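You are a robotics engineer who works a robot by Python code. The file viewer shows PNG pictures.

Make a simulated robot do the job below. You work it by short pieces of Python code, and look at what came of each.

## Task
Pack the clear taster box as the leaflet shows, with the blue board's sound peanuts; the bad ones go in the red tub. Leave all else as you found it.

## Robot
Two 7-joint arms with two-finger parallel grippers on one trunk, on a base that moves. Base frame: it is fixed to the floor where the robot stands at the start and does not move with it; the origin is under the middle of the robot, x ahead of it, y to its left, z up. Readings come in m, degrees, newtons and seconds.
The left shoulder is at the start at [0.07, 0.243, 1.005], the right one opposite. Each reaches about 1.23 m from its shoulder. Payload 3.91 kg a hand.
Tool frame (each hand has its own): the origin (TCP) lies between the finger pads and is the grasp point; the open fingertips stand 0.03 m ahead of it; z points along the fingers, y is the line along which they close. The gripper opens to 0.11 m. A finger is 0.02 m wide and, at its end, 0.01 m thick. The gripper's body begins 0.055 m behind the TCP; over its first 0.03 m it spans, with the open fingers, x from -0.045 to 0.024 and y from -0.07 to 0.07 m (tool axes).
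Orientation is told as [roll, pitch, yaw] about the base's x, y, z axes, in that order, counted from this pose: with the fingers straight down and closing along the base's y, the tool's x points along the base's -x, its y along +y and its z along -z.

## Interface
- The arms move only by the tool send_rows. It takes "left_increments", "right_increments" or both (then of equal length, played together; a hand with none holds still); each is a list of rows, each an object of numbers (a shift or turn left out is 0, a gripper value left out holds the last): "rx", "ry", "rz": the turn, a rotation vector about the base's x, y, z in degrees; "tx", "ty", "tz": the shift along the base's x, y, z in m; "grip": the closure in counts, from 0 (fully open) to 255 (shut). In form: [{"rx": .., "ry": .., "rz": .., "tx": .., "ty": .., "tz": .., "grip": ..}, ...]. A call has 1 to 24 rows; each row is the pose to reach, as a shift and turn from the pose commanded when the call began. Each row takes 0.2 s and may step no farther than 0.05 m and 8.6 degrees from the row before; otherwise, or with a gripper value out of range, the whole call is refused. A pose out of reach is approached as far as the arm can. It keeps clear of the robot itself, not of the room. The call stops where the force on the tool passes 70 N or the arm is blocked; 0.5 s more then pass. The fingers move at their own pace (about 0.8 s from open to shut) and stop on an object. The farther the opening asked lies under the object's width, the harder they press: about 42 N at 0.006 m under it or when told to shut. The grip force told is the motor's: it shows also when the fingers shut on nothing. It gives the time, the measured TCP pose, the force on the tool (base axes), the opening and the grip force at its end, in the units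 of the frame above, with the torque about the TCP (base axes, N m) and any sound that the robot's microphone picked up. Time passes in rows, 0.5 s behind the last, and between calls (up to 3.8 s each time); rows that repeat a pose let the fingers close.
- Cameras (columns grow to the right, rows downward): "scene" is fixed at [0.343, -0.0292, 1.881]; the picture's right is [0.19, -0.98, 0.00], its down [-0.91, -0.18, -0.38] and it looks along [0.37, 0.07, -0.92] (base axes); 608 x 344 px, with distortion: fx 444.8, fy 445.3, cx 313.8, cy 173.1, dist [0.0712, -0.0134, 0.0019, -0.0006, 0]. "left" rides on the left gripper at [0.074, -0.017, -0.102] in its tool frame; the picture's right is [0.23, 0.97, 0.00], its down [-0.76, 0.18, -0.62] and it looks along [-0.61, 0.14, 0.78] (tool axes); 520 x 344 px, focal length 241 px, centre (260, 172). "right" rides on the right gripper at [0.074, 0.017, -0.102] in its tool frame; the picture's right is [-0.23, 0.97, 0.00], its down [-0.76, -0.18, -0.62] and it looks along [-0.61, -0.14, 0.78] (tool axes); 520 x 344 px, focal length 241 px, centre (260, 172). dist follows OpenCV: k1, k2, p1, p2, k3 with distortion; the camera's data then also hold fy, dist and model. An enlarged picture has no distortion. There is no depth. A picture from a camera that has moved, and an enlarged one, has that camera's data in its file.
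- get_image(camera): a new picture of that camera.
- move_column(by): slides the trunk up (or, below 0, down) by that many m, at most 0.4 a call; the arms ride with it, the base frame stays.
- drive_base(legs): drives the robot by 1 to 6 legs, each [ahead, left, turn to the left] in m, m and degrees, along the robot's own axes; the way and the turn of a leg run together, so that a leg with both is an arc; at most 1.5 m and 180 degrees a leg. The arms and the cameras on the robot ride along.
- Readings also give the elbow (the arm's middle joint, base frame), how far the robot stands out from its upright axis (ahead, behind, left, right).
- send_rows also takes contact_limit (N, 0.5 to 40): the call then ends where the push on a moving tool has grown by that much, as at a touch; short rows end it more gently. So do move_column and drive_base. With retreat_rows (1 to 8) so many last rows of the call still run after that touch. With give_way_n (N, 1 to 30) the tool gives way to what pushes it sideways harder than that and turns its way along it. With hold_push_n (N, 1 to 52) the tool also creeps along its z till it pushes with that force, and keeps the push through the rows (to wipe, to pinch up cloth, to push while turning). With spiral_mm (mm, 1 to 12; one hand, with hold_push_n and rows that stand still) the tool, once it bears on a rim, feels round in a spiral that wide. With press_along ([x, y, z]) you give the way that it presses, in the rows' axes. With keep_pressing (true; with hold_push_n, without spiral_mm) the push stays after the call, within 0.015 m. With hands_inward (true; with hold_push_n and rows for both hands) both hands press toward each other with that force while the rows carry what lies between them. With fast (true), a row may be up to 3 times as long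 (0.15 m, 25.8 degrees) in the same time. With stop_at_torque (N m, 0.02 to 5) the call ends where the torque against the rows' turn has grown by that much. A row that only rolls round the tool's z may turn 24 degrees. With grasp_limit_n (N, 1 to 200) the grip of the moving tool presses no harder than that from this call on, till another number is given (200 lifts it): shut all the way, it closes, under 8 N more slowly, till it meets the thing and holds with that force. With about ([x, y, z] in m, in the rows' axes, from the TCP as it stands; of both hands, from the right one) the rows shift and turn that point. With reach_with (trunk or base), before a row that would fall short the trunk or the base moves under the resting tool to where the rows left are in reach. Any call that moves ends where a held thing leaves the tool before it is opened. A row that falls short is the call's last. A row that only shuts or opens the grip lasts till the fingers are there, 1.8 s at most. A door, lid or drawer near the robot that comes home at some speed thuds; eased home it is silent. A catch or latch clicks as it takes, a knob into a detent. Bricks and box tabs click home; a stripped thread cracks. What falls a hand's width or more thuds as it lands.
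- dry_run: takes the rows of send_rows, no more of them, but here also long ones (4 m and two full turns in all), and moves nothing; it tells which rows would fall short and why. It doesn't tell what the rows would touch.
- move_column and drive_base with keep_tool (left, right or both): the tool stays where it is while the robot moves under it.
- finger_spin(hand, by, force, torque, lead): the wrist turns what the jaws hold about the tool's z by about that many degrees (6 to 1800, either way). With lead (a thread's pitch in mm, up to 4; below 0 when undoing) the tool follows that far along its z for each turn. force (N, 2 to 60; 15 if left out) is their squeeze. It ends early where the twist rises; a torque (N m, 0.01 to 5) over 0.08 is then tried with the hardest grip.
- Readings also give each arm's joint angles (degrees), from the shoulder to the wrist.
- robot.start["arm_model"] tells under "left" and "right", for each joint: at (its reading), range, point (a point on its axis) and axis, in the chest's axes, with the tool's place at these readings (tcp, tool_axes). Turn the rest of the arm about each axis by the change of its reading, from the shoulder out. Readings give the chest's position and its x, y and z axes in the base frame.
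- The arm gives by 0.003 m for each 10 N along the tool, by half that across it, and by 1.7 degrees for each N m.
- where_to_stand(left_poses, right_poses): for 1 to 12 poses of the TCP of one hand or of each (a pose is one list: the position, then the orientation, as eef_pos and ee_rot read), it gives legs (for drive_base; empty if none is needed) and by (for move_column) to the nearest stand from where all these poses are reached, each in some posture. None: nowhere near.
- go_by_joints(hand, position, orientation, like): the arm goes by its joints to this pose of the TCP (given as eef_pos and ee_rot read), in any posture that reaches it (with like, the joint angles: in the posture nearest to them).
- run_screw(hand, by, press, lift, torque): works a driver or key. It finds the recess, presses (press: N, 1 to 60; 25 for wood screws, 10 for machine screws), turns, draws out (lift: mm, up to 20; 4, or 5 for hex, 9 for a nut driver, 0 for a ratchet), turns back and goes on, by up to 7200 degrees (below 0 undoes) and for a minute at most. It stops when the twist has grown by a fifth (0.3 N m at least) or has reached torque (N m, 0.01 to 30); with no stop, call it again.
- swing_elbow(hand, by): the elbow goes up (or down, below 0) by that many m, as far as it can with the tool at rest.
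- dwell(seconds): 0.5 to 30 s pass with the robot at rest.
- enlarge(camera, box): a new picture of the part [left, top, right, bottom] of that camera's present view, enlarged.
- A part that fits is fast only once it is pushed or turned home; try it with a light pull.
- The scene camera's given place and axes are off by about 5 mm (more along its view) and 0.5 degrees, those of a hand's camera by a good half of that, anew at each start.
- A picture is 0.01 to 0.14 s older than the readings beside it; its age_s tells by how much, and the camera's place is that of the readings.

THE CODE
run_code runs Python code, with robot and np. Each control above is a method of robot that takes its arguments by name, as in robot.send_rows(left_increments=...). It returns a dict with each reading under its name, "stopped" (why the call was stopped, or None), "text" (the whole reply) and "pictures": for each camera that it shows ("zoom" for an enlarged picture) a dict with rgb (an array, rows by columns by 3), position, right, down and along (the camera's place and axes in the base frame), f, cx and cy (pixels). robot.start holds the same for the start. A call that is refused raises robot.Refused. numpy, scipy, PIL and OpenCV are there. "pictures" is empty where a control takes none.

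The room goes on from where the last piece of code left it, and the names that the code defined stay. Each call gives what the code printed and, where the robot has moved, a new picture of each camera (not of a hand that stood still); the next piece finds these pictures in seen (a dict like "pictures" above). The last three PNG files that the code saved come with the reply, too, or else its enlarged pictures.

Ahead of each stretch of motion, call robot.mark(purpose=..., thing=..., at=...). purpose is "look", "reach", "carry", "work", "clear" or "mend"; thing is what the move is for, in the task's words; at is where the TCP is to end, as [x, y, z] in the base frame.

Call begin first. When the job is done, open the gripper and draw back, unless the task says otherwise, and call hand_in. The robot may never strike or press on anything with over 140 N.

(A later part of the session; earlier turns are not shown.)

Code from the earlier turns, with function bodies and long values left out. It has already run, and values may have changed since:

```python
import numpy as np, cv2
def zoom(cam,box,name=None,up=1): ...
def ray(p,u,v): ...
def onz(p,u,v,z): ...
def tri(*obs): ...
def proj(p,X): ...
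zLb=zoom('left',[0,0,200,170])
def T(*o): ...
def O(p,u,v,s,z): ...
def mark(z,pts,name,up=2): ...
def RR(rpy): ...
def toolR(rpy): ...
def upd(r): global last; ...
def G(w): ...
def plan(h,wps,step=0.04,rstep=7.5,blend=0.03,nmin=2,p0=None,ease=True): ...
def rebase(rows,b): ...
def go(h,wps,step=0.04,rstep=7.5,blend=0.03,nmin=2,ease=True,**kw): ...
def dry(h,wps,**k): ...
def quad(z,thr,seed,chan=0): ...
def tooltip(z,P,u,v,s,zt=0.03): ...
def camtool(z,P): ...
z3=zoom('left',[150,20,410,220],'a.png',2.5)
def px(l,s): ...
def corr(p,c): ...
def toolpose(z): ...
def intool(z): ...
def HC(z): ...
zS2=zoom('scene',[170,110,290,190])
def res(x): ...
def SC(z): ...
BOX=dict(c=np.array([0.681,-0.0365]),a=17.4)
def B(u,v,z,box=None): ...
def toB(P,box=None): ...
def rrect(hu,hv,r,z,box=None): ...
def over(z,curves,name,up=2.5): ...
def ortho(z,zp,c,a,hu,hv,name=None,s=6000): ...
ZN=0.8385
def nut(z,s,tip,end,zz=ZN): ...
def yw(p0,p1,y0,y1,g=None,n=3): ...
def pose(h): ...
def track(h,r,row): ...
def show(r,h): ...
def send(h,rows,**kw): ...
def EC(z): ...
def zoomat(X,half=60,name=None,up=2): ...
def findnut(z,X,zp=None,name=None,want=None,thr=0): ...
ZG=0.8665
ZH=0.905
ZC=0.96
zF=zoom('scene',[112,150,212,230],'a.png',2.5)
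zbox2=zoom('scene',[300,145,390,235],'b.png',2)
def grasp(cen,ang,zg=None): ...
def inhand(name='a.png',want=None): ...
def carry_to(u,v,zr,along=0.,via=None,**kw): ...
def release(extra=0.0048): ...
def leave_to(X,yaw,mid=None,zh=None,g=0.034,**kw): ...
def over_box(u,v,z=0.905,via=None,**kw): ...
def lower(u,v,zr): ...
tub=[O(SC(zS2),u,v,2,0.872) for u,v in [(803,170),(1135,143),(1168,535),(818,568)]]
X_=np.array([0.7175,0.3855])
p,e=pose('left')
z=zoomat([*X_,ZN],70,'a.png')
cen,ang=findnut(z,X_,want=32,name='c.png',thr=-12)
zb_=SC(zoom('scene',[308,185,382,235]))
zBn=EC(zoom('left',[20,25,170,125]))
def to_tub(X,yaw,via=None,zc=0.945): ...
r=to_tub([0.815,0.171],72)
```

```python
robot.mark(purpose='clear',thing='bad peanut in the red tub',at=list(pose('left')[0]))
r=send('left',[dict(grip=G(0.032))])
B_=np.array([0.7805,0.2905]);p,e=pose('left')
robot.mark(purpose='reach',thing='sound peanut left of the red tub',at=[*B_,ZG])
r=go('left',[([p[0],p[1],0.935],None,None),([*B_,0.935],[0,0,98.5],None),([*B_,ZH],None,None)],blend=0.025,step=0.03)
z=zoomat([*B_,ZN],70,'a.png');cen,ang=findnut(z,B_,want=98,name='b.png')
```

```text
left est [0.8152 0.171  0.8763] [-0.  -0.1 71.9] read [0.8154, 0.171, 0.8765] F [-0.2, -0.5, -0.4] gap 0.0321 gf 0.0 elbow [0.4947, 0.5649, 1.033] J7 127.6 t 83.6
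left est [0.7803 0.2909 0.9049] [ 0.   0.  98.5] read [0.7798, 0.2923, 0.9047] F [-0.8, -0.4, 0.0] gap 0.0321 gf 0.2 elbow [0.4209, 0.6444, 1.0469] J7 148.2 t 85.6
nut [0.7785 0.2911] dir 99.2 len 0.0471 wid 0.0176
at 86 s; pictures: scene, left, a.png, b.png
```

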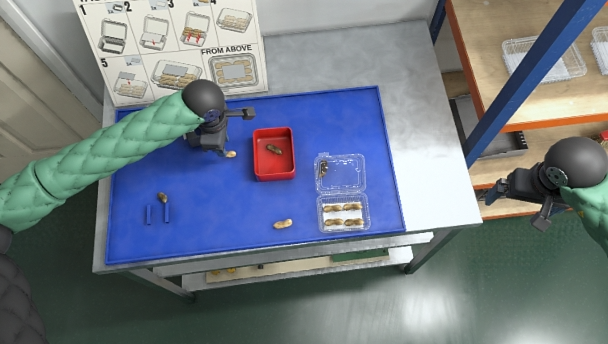

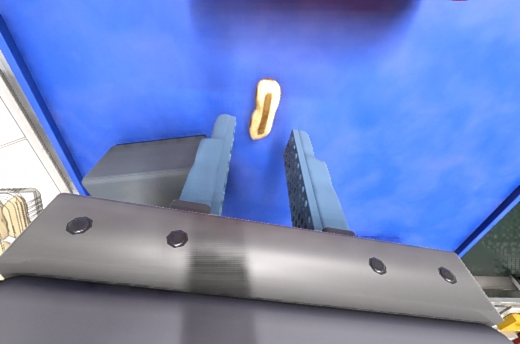

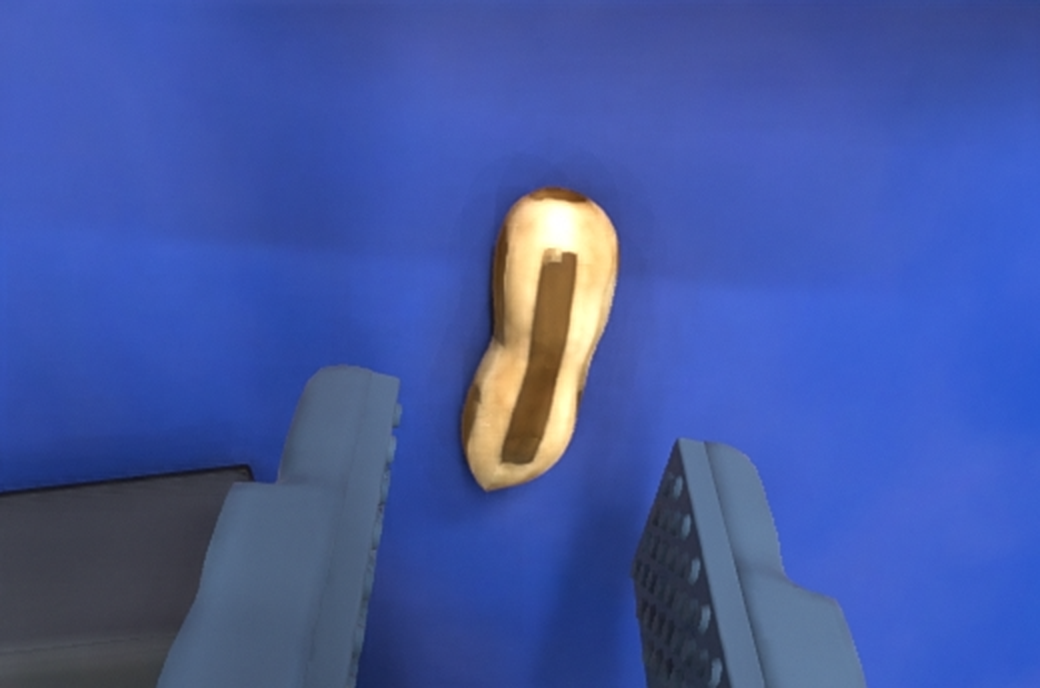

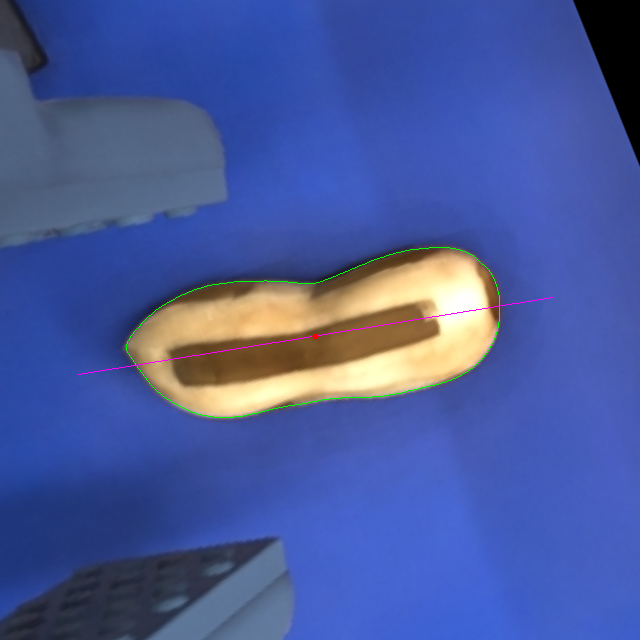

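```python
robot.mark(purpose='reach',thing='sound peanut left of the red tub',at=[*cen,ZG])
r=grasp(cen,ang,0.867)
off,da=inhand()
assert 0.012<r['left_finger_gap']<0.02
T_=B(-0.001,-0.0248+off[0],0.905);p,e=pose('left');yaw=BOX['a']-90
robot.mark(purpose='carry',thing='sound peanut into the clear taster box',at=[T_[0],T_[1],0.882])
m=(p+T_)/2
r=go('left',[([p[0],p[1],ZC-0.005],[0,0,e[2]-14],None),([m[0],m[1],ZC],[0,0,(e[2]+yaw)/2],None),([T_[0],T_[1],ZC-0.01],[0,0,yaw+10],None),(T_,[0,0,yaw],None)],blend=0.04,rstep=8.3)
z=EC(zoom('left',[110,0,410,200]));ortho(z,0.8405,BOX['c'],BOX['a'],0.06,0.075,'b.png',6000);
```

```text
left est [0.7783 0.2913 0.8668] [-0.  -0.1 99.2] read [0.7776, 0.2918, 0.8661] F [1.0, -0.4, 1.6] gap 0.0149 gf 5.7 elbow [0.4195, 0.6487, 1.0354] J7 148.6 t 88.9
nut [0.777  0.2899] dir 103.7 len 0.0469 wid 0.0187
in hand: along, across [-0.0012  0.0014] turn 4.5
left est [ 0.6822 -0.0641  0.905 ] [  0.    0.1 -74.3] read [0.6824, -0.0645, 0.9051] F [0.4, -0.2, 0.2] gap 0.0149 gf 6.1 elbow [0.573, 0.4253, 1.051] J7 8.7 t 94.0
at 94 s; pictures: scene, left, a.png, b.png
```

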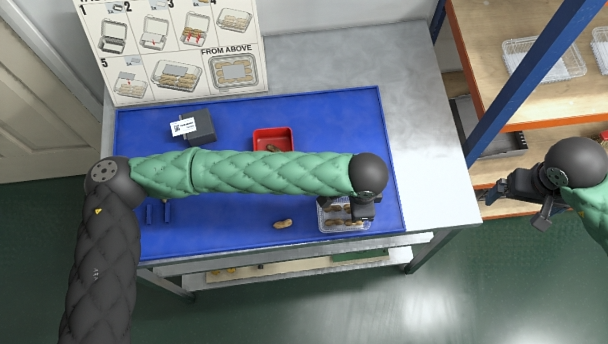

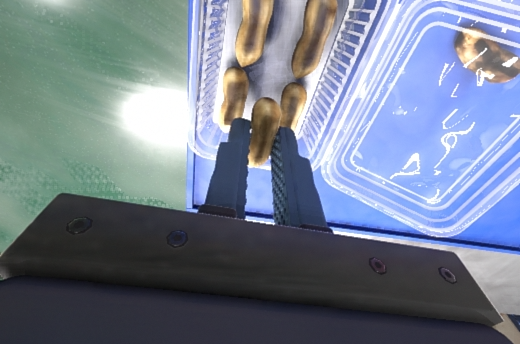

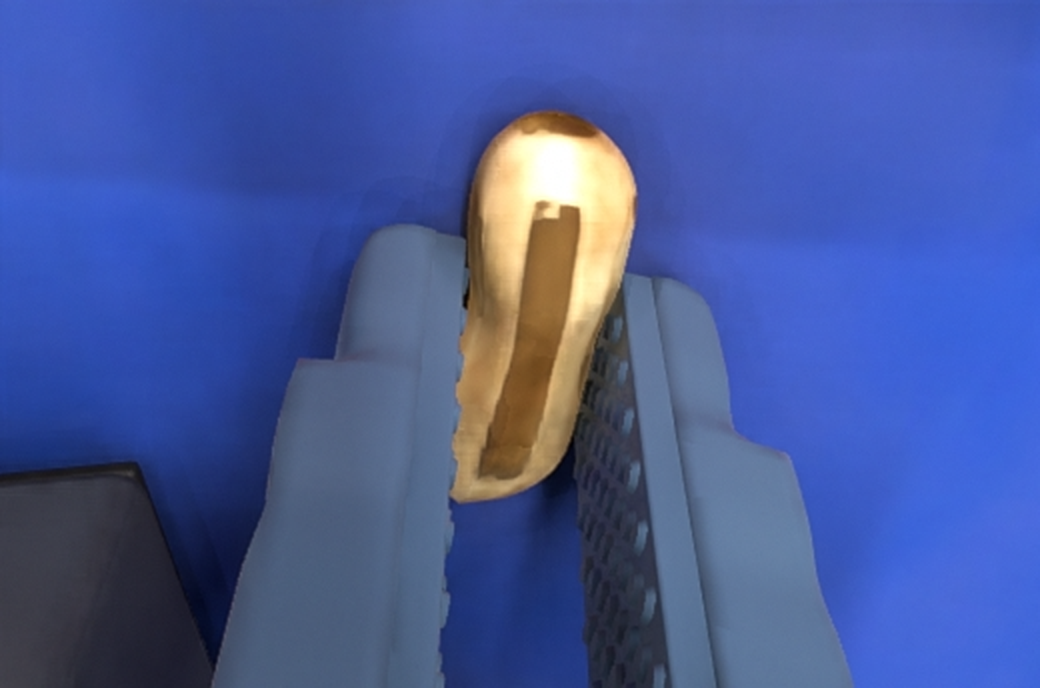

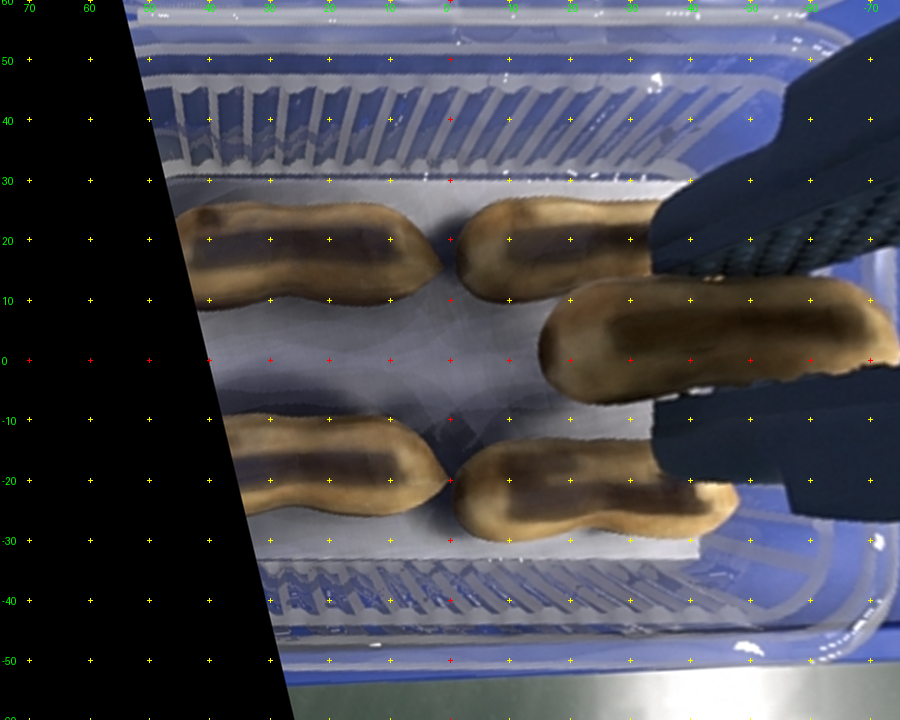

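```python
r=lower(-0.0012,-0.0257,0.8812)
robot.mark(purpose='clear',thing='sound peanut in the box',at=list(pose('left')[0]))
r=release()
z=EC(zoom('left',[140,20,380,190],'a.png',2));ortho(z,0.8405,BOX['c'],BOX['a'],0.05,0.07,'b.png',6000);
print(nut(SC(zF),2.5,(795,567),(722,460)))
```

```text
left est [ 0.6817 -0.0643  0.8814] [  0.1   0.  -74.5] read [0.6812, -0.0659, 0.882] F [0.8, 1.4, 4.9] gap 0.0149 gf 6.1 elbow [0.5724, 0.4273, 1.0345] J7 8.1 t 95.0
left est [ 0.6815 -0.0648  0.8816] [  0.    0.1 -74.5] read [0.6808, -0.0661, 0.8823] F [-0.1, -1.6, 2.0] gap 0.0201 gf 0.1 elbow [0.5745, 0.4262, 1.0375] J7 8.1 t 96.5
centre [0.6296 0.4114 0.8385] len 0.033 tipdir -130.8
[0.6296 0.4114 0.8385]
at 96 s; pictures: scene, left, a.png, b.png
```

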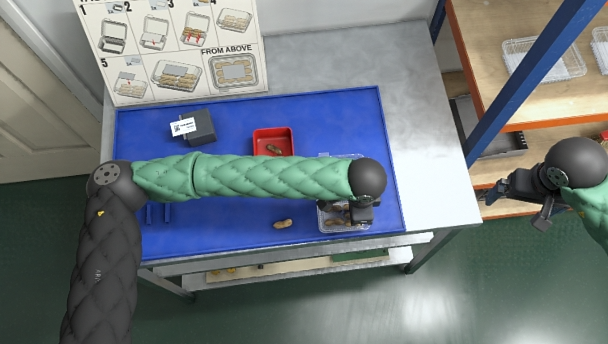

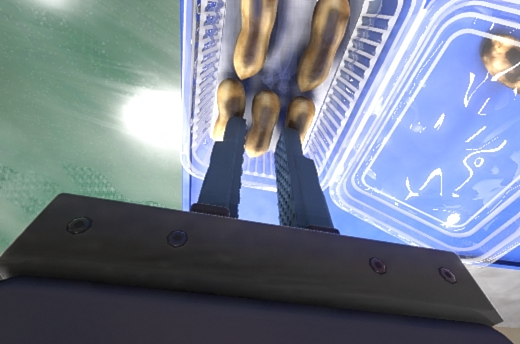

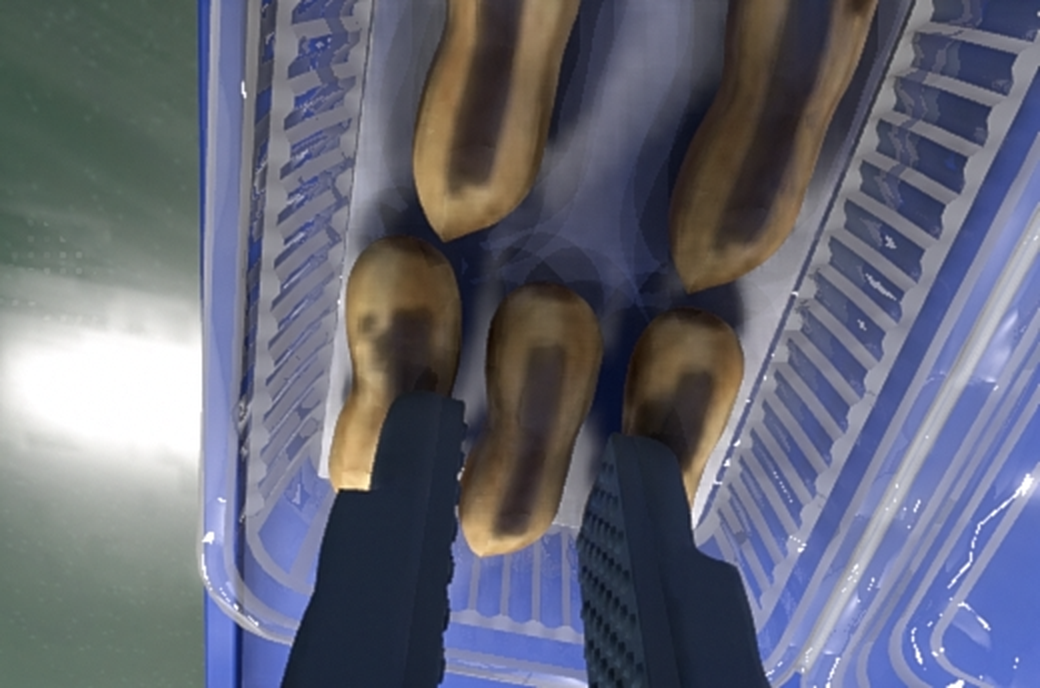

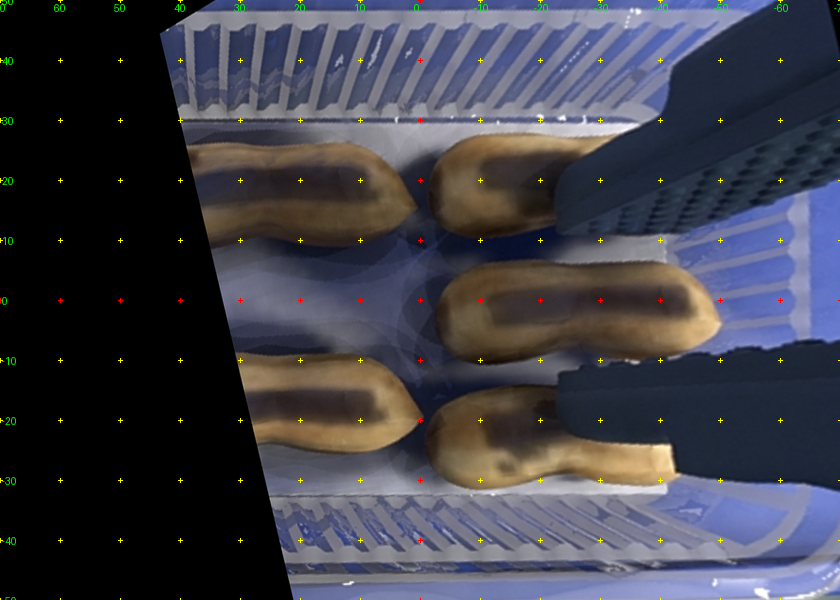

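```python
X_=np.array([0.632,0.4135])
robot.mark(purpose='reach',thing='bad (shrivelled) peanut',at=[*X_,ZG])
p,e=pose('left')
r=go('left',[([p[0],p[1],0.9],None,None),([p[0],p[1],0.945],None,None),([*X_,0.945],[0,0,-129],G(0.031)),([*X_,ZH],None,None)],blend=0.04,step=0.042,rstep=8.2)
z=zoomat([*X_,ZN],70,'a.png');cen,ang=findnut(z,X_,want=-129,name='c.png',thr=-12)
zb_=SC(zoom('scene',[308,185,382,235]));ortho(zb_,0.840,BOX['c'],BOX['a'],0.06,0.075,'b.png',6000);
```

```text
left est [0.6317 0.4135 0.9049] [   0.   -0. -129.] read [0.6309, 0.4135, 0.9047] F [-0.1, 0.3, 0.2] gap 0.031 gf 0.1 elbow [0.2559, 0.7526, 1.0934] J7 -82.2 t 100.6
nut [0.6315 0.4117] dir -123.3 len 0.0356 wid 0.0172
at 101 s; pictures: scene, left, a.png, c.png, b.png
```

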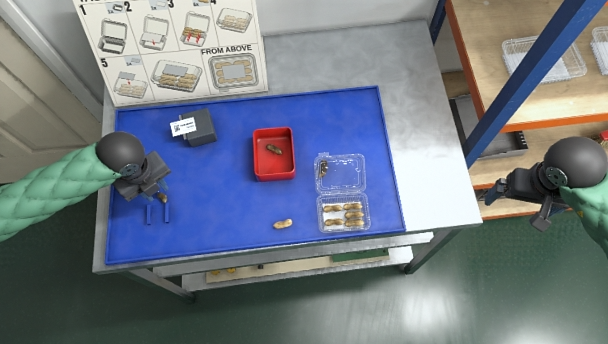

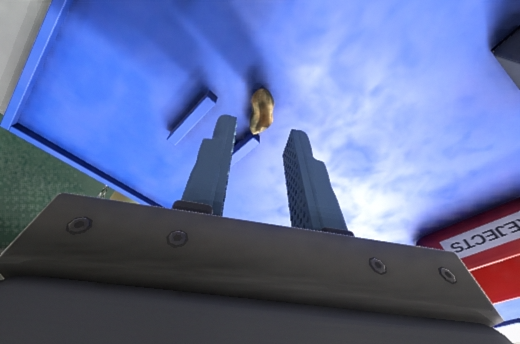

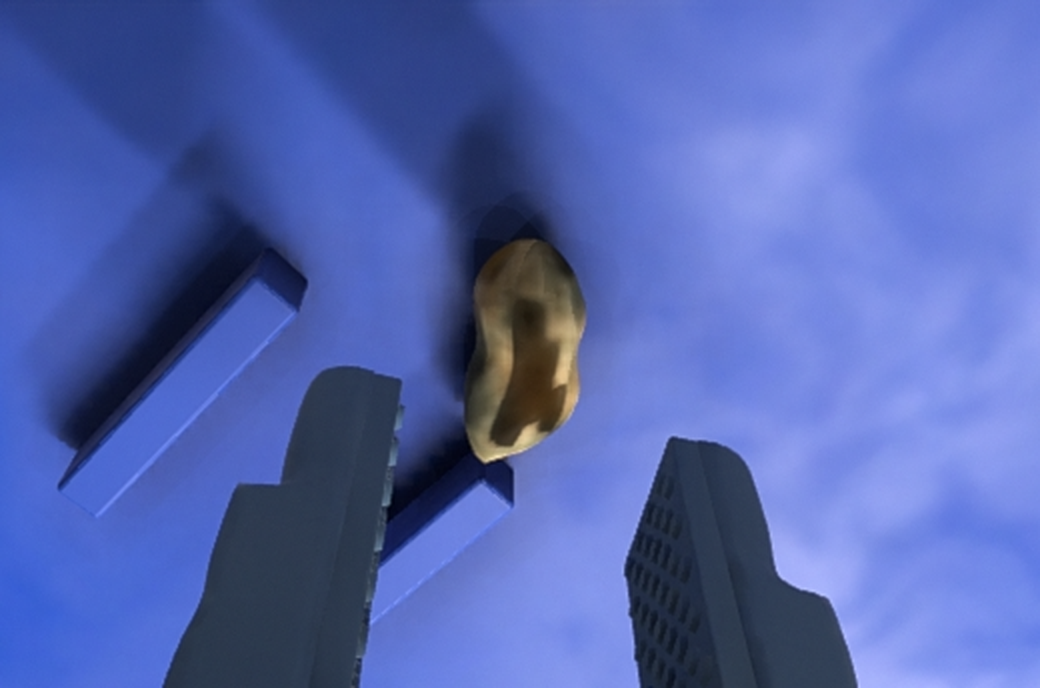

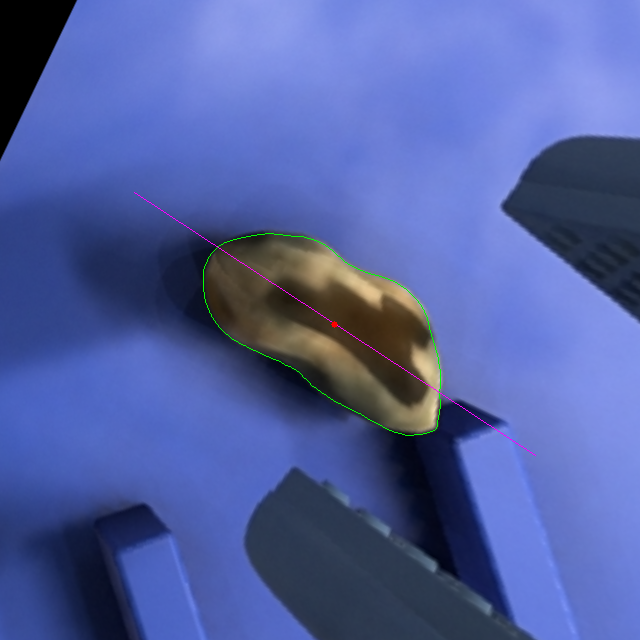

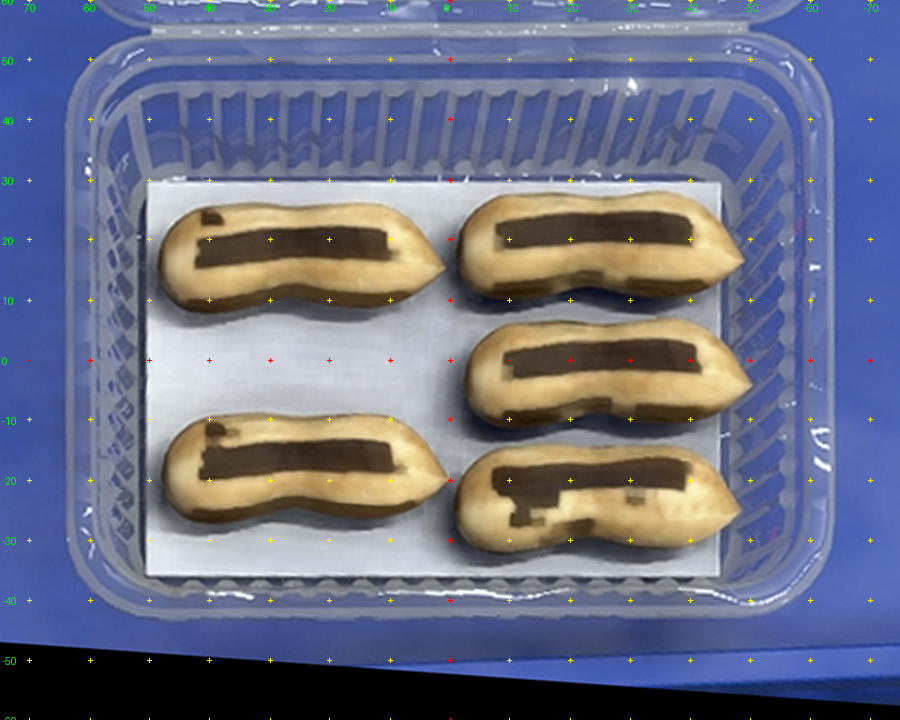

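```python
cen=np.array([0.632,0.4124])
robot.mark(purpose='reach',thing='bad (shrivelled) peanut',at=[*cen,0.8655])
r=grasp(cen,-125,0.8655)
assert 0.008<r['left_finger_gap']<0.022
r=to_tub([0.772,0.160],-190)
A_=np.array([0.6235,0.1035]);p,e=pose('left')
dry('left',[([p[0],p[1],0.935],None,None),([*A_,0.935],[0,0,-243],None),([*A_,ZH],None,None),([*A_,ZG],None,None)])
```

```text
left est [0.6323 0.4124 0.8654] [   0.    -0.  -124.9] read [0.6333, 0.4125, 0.8652] F [-0.7, -0.1, 0.1] gap 0.0162 gf 6.7 elbow [0.2537, 0.7486, 1.0839] J7 -78.2 t 104.2
left est [0.7721 0.16   0.8759] [ -0.   -0.  170.1] read [0.7723, 0.1602, 0.8757] F [-0.8, 0.1, 0.2] gap 0.0162 gf 6.5 elbow [0.4868, 0.5799, 1.0575] J7 -128.9 t 108.2
12 every row is in reach
at 108 s; pictures: scene, left
```

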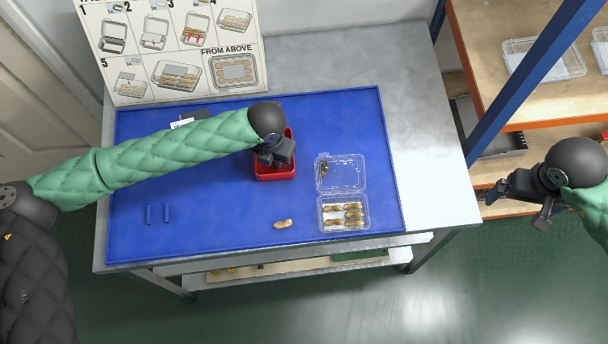

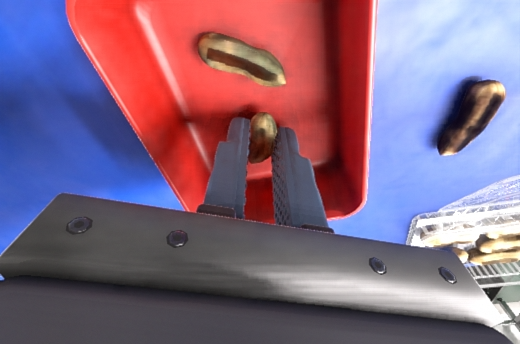

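```python
zb3=EC(zoom('left',[380,60,520,170]));c3,a3=findnut(zb3,[0.787,0.038],want=0,thr=-12,name='c.png')
robot.mark(purpose='clear',thing='bad peanut in the red tub',at=list(pose('left')[0]))
r=send('left',[dict(grip=G(0.032))])
p,e=pose('left')
robot.mark(purpose='reach',thing='last sound peanut',at=[*A_,ZG])
r=go('left',[([p[0],p[1],0.935],None,None),([*A_,0.935],[0,0,117.5],None),([*A_,ZH],None,None)],blend=0.025,step=0.03)
z=zoomat([*A_,ZN],70,'a.png');cen,ang=findnut(z,A_,want=117,name='b.png')
```

```text
nut [0.7856 0.037 ] dir -0.2 len 0.0485 wid 0.0265
left est [0.7721 0.1601 0.8758] [ -0.1  -0.1 170. ] read [0.7721, 0.1601, 0.8753] F [-0.7, -0.2, 0.0] gap 0.0319 gf 0.1 elbow [0.4868, 0.5799, 1.0575] J7 -129.4 t 108.8
left est [0.6235 0.1037 0.9052] [ -0.   -0.1 117.5] read [0.6233, 0.1042, 0.9059] F [-0.6, 0.2, -0.9] gap 0.0319 gf 0.0 elbow [0.4852, 0.5892, 1.066] J7 -163.5 t 111.5
nut [0.6223 0.1042] dir 117.9 len 0.0467 wid 0.0177
at 111 s; pictures: scene, left, c.png, a.png, b.png
```

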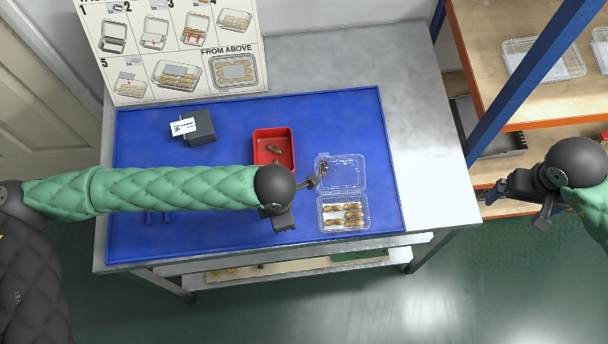

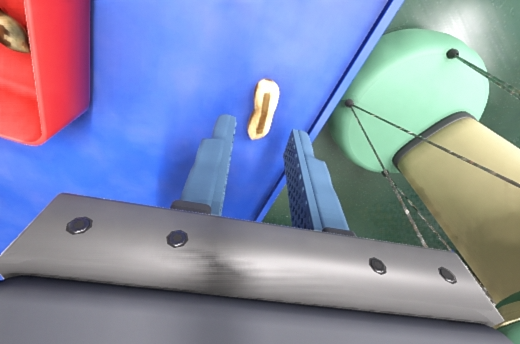

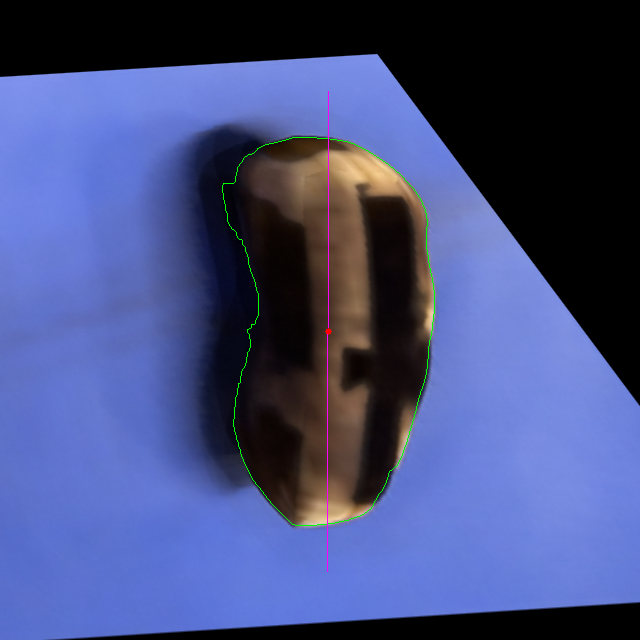

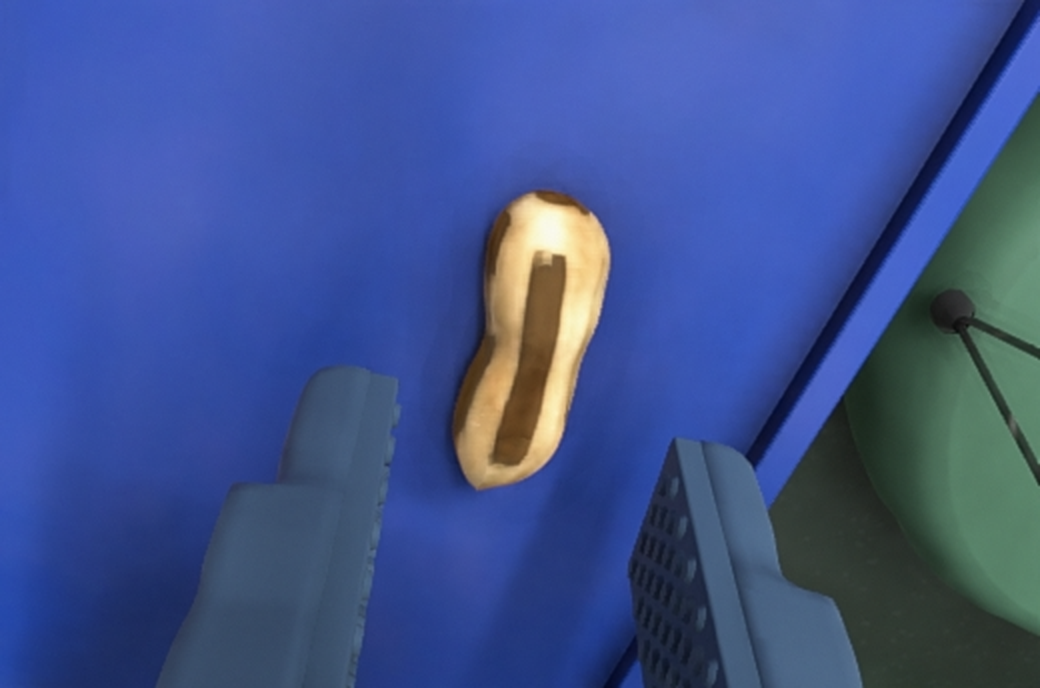

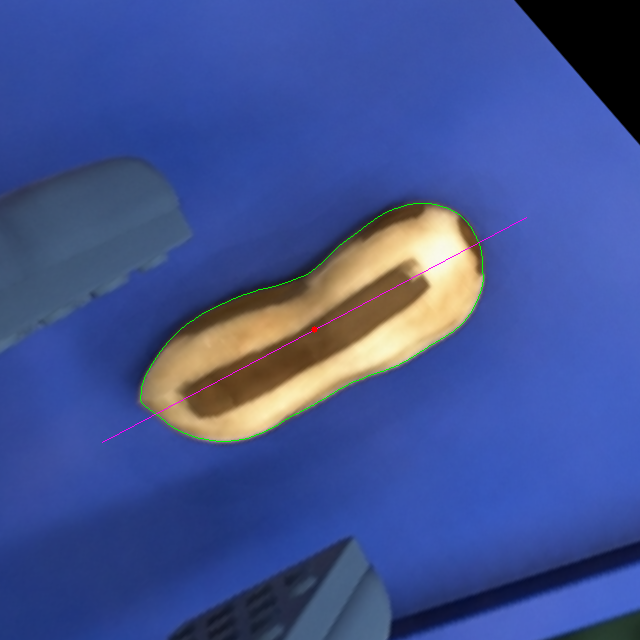

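```python
robot.mark(purpose='reach',thing='last sound peanut',at=[*cen,0.867])
r=grasp(cen,ang,0.867)
off,da=inhand()
assert 0.012<r['left_finger_gap']<0.02
T_=B(0.0,0.0238+off[0],0.905);p,e=pose('left');yaw=BOX['a']-90+360
robot.mark(purpose='carry',thing='sound peanut into the clear taster box',at=[T_[0],T_[1],0.882])
m=(p+T_)/2
r=go('left',[([p[0],p[1],0.92],[0,0,e[2]+18],None),([m[0],m[1],0.93],[0,0,(e[2]+yaw)/2],None),([T_[0],T_[1],0.922],[0,0,yaw-12],None),(T_,[0,0,yaw],None)],blend=0.02,rstep=8.3)
z=EC(zoom('left',[110,0,410,200]));ortho(z,0.8405,BOX['c'],BOX['a'],0.06,0.075,'b.png',6000);
```

```text
left est [0.6221 0.104  0.8671] [ -0.   -0.  117.9] read [0.6216, 0.1034, 0.8674] F [-0.1, 0.4, 0.7] gap 0.0145 gf 15.1 elbow [0.4764, 0.5847, 1.0466] J7 -163.6 t 114.8
nut [0.6203 0.1034] dir 123.8 len 0.047 wid 0.0177
in hand: along, across [0.0003 0.0018] turn 5.9
left est [ 0.6698 -0.0157  0.9049] [  0.    0.  -74.4] read [0.6704, -0.0162, 0.9047] F [0.6, 0.3, 0.3] gap 0.0152 gf 6.1 elbow [0.5472, 0.4686, 1.0249] J7 6.9 t 119.7
at 120 s; pictures: scene, left, a.png, b.png
```

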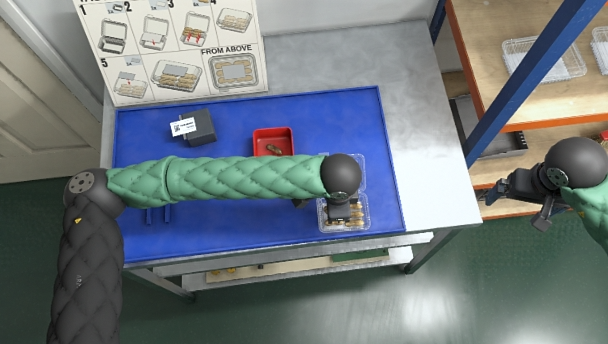

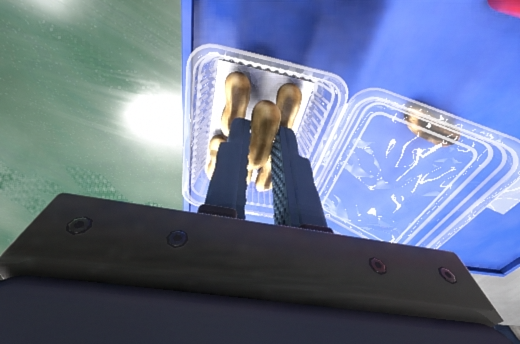

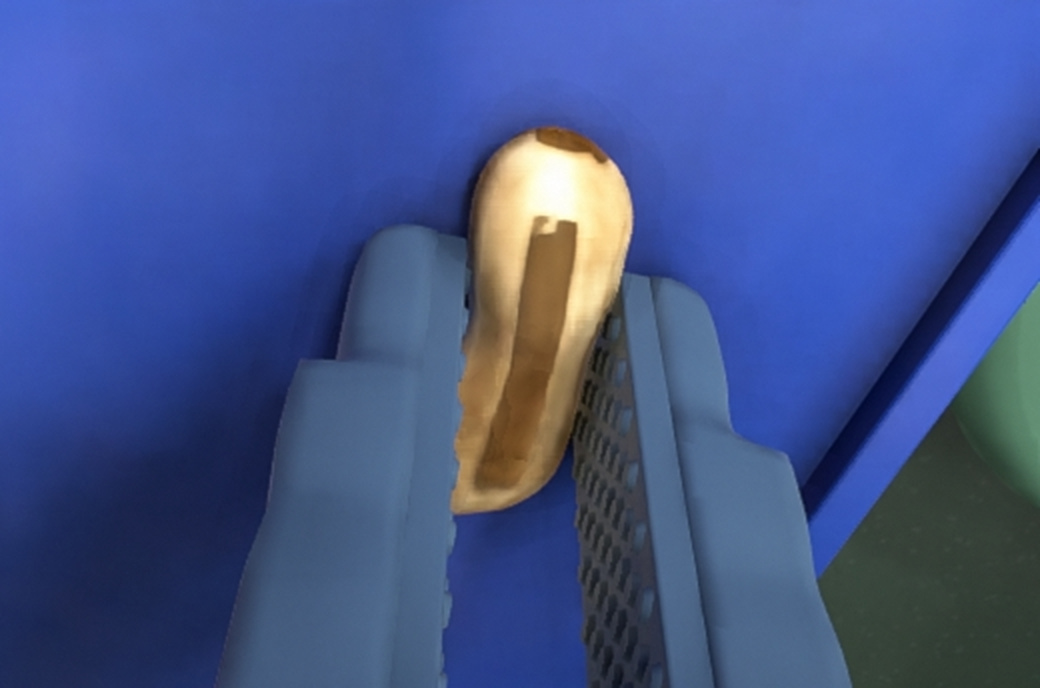

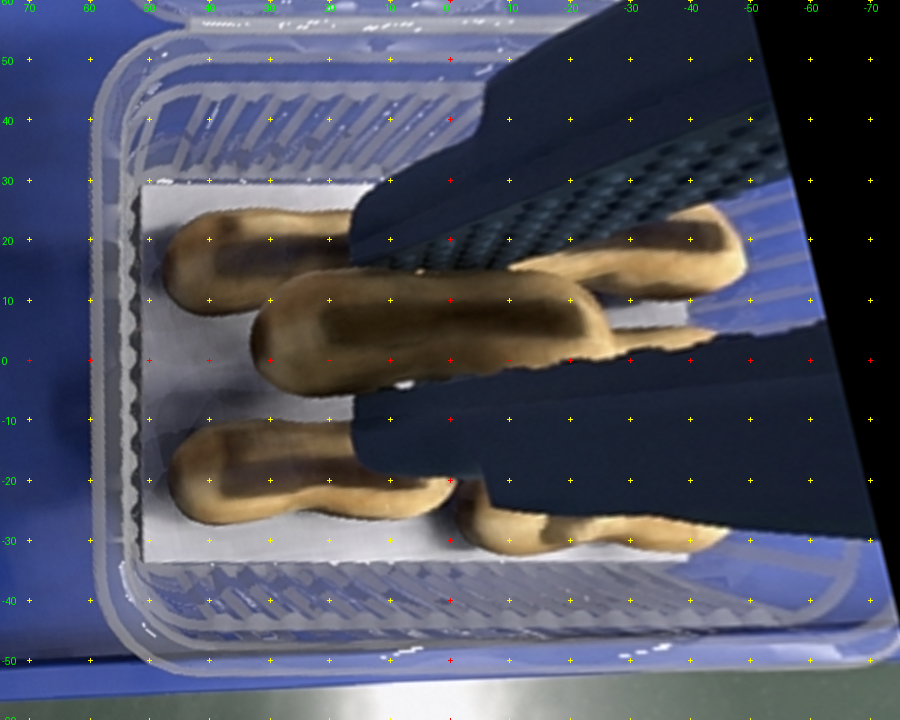

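```python
r=lower(-0.0010,0.0238,0.8818)
robot.mark(purpose='clear',thing='sound peanut in the box',at=list(pose('left')[0]))
r=release(0.007)
z=EC(zoom('left',[140,30,380,200],'a.png',2));ortho(z,0.8405,BOX['c'],BOX['a'],0.05,0.07,'b.png',6000);
zlid=EC(zoom('left',[280,70,520,270],'c.png',2.5))
```

```text
left est [ 0.6685 -0.0164  0.8819] [  0.    0.  -74.4] read [0.6678, -0.0172, 0.882] F [0.7, -1.8, 3.7] gap 0.0152 gf 5.6 elbow [0.5468, 0.4703, 1.0123] J7 6.6 t 120.9
left est [ 0.6685 -0.0166  0.8819] [ -0.    0.1 -74.4] read [0.6683, -0.0173, 0.8821] F [-0.7, -0.6, 1.0] gap 0.0224 gf 0.0 elbow [0.5486, 0.4704, 1.0143] J7 6.5 t 122.4
at 122 s; pictures: scene, left, a.png, b.png, c.png
```

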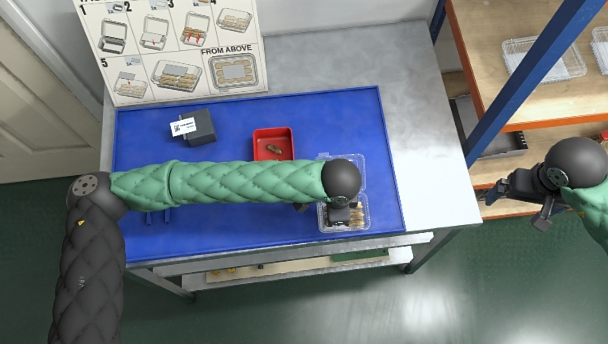

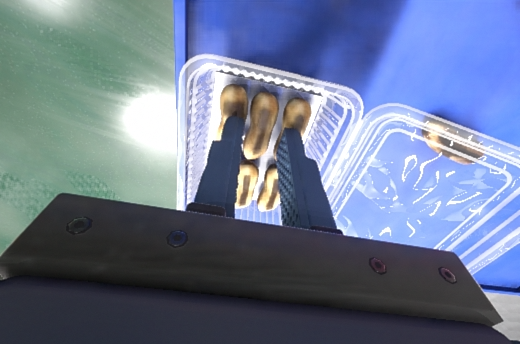

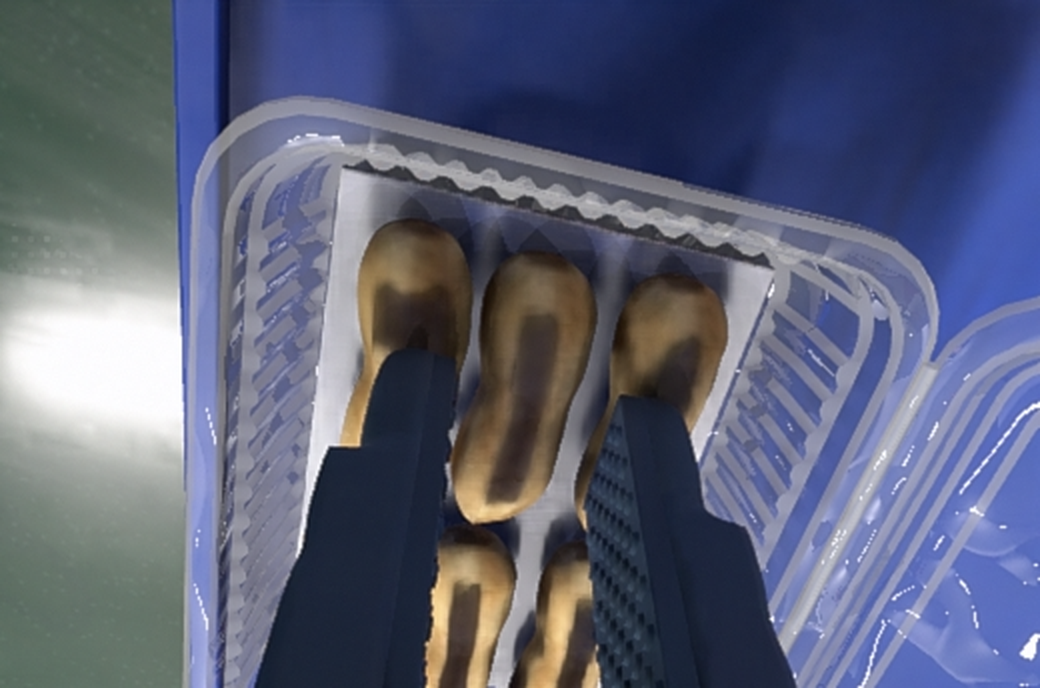

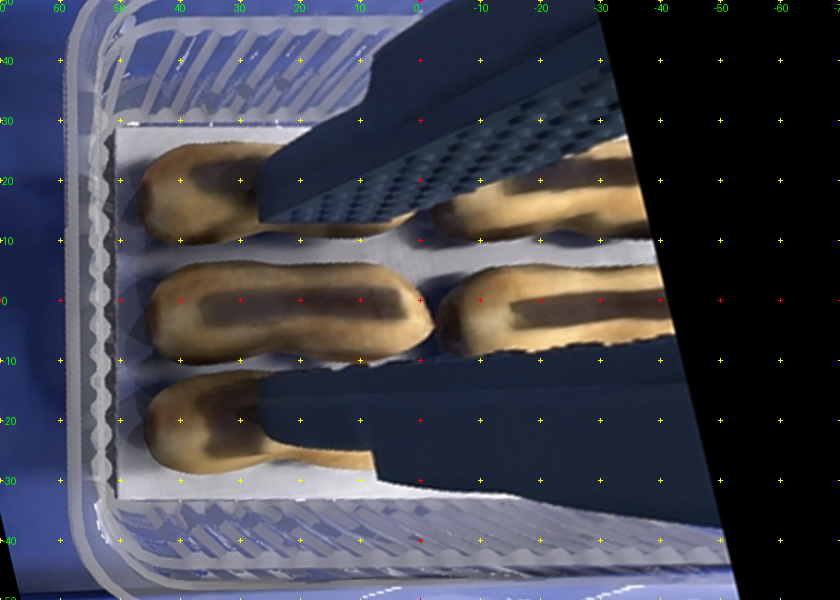

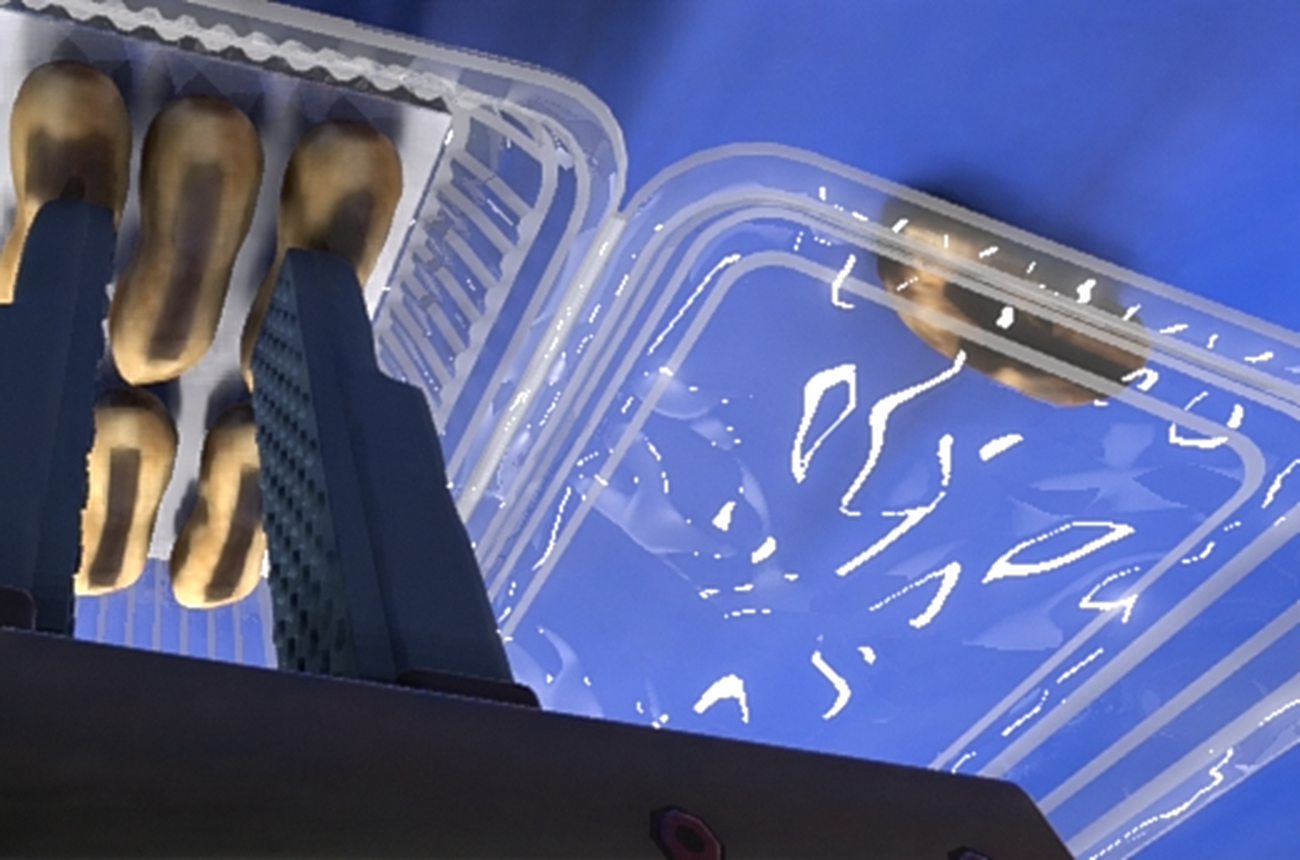

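```python
BOX['c']=B(-0.0007,0.0,0)[:2];print(BOX)
BOX0=dict(c=np.array([0.6811,-0.0366]),a=17.5)
UH,ZHG=0.0487,0.859
def lidP(s,v,h,th,box=None):
    t=np.radians(th);return B(UH-s*np.cos(t)+h*np.sin(t),v,ZHG+s*np.sin(t)+h*np.cos(t),box)
def lidrect(hs,hv,r,h,th,box=None):
    pts=[]
    for k,(su,sv) in enumerate([(1,1),(-1,1),(-1,-1),(1,-1)]):
        for t in np.linspace(0,np.pi/2,7)+k*np.pi/2: pts.append(lidP(UH+su*(hs-r)+r*np.cos(t),sv*(hv-r)+r*np.sin(t),h,th,box))
    return pts+pts[:1]
def lidcurves(th,H,box=None,hs=.034,hv=.049): return [lidrect(.0473,.0623,.016,0,th,box),lidrect(hs,hv,.006,H,th,box),[lidP(.096,.027,0,th,box),lidP(.1035,.027,0,th,box),lidP(.1035,.053,0,th,box),lidP(.096,.053,0,th,box)]]
over(zlid,lidcurves(151.7,.022),'a.png',2.5)
over(SC(zbox2),lidcurves(151.7,.022,BOX0),'b.png',2)
z3v=HC(z3) 
zLb_=HC(zLb);over(zLb_,lidcurves(151.7,.022,BOX0),'c.png',2.2)
```

```text
{'c': array([ 0.6754, -0.0389]), 'a': 15.6}
at 122 s; pictures: a.png, b.png, c.png
```

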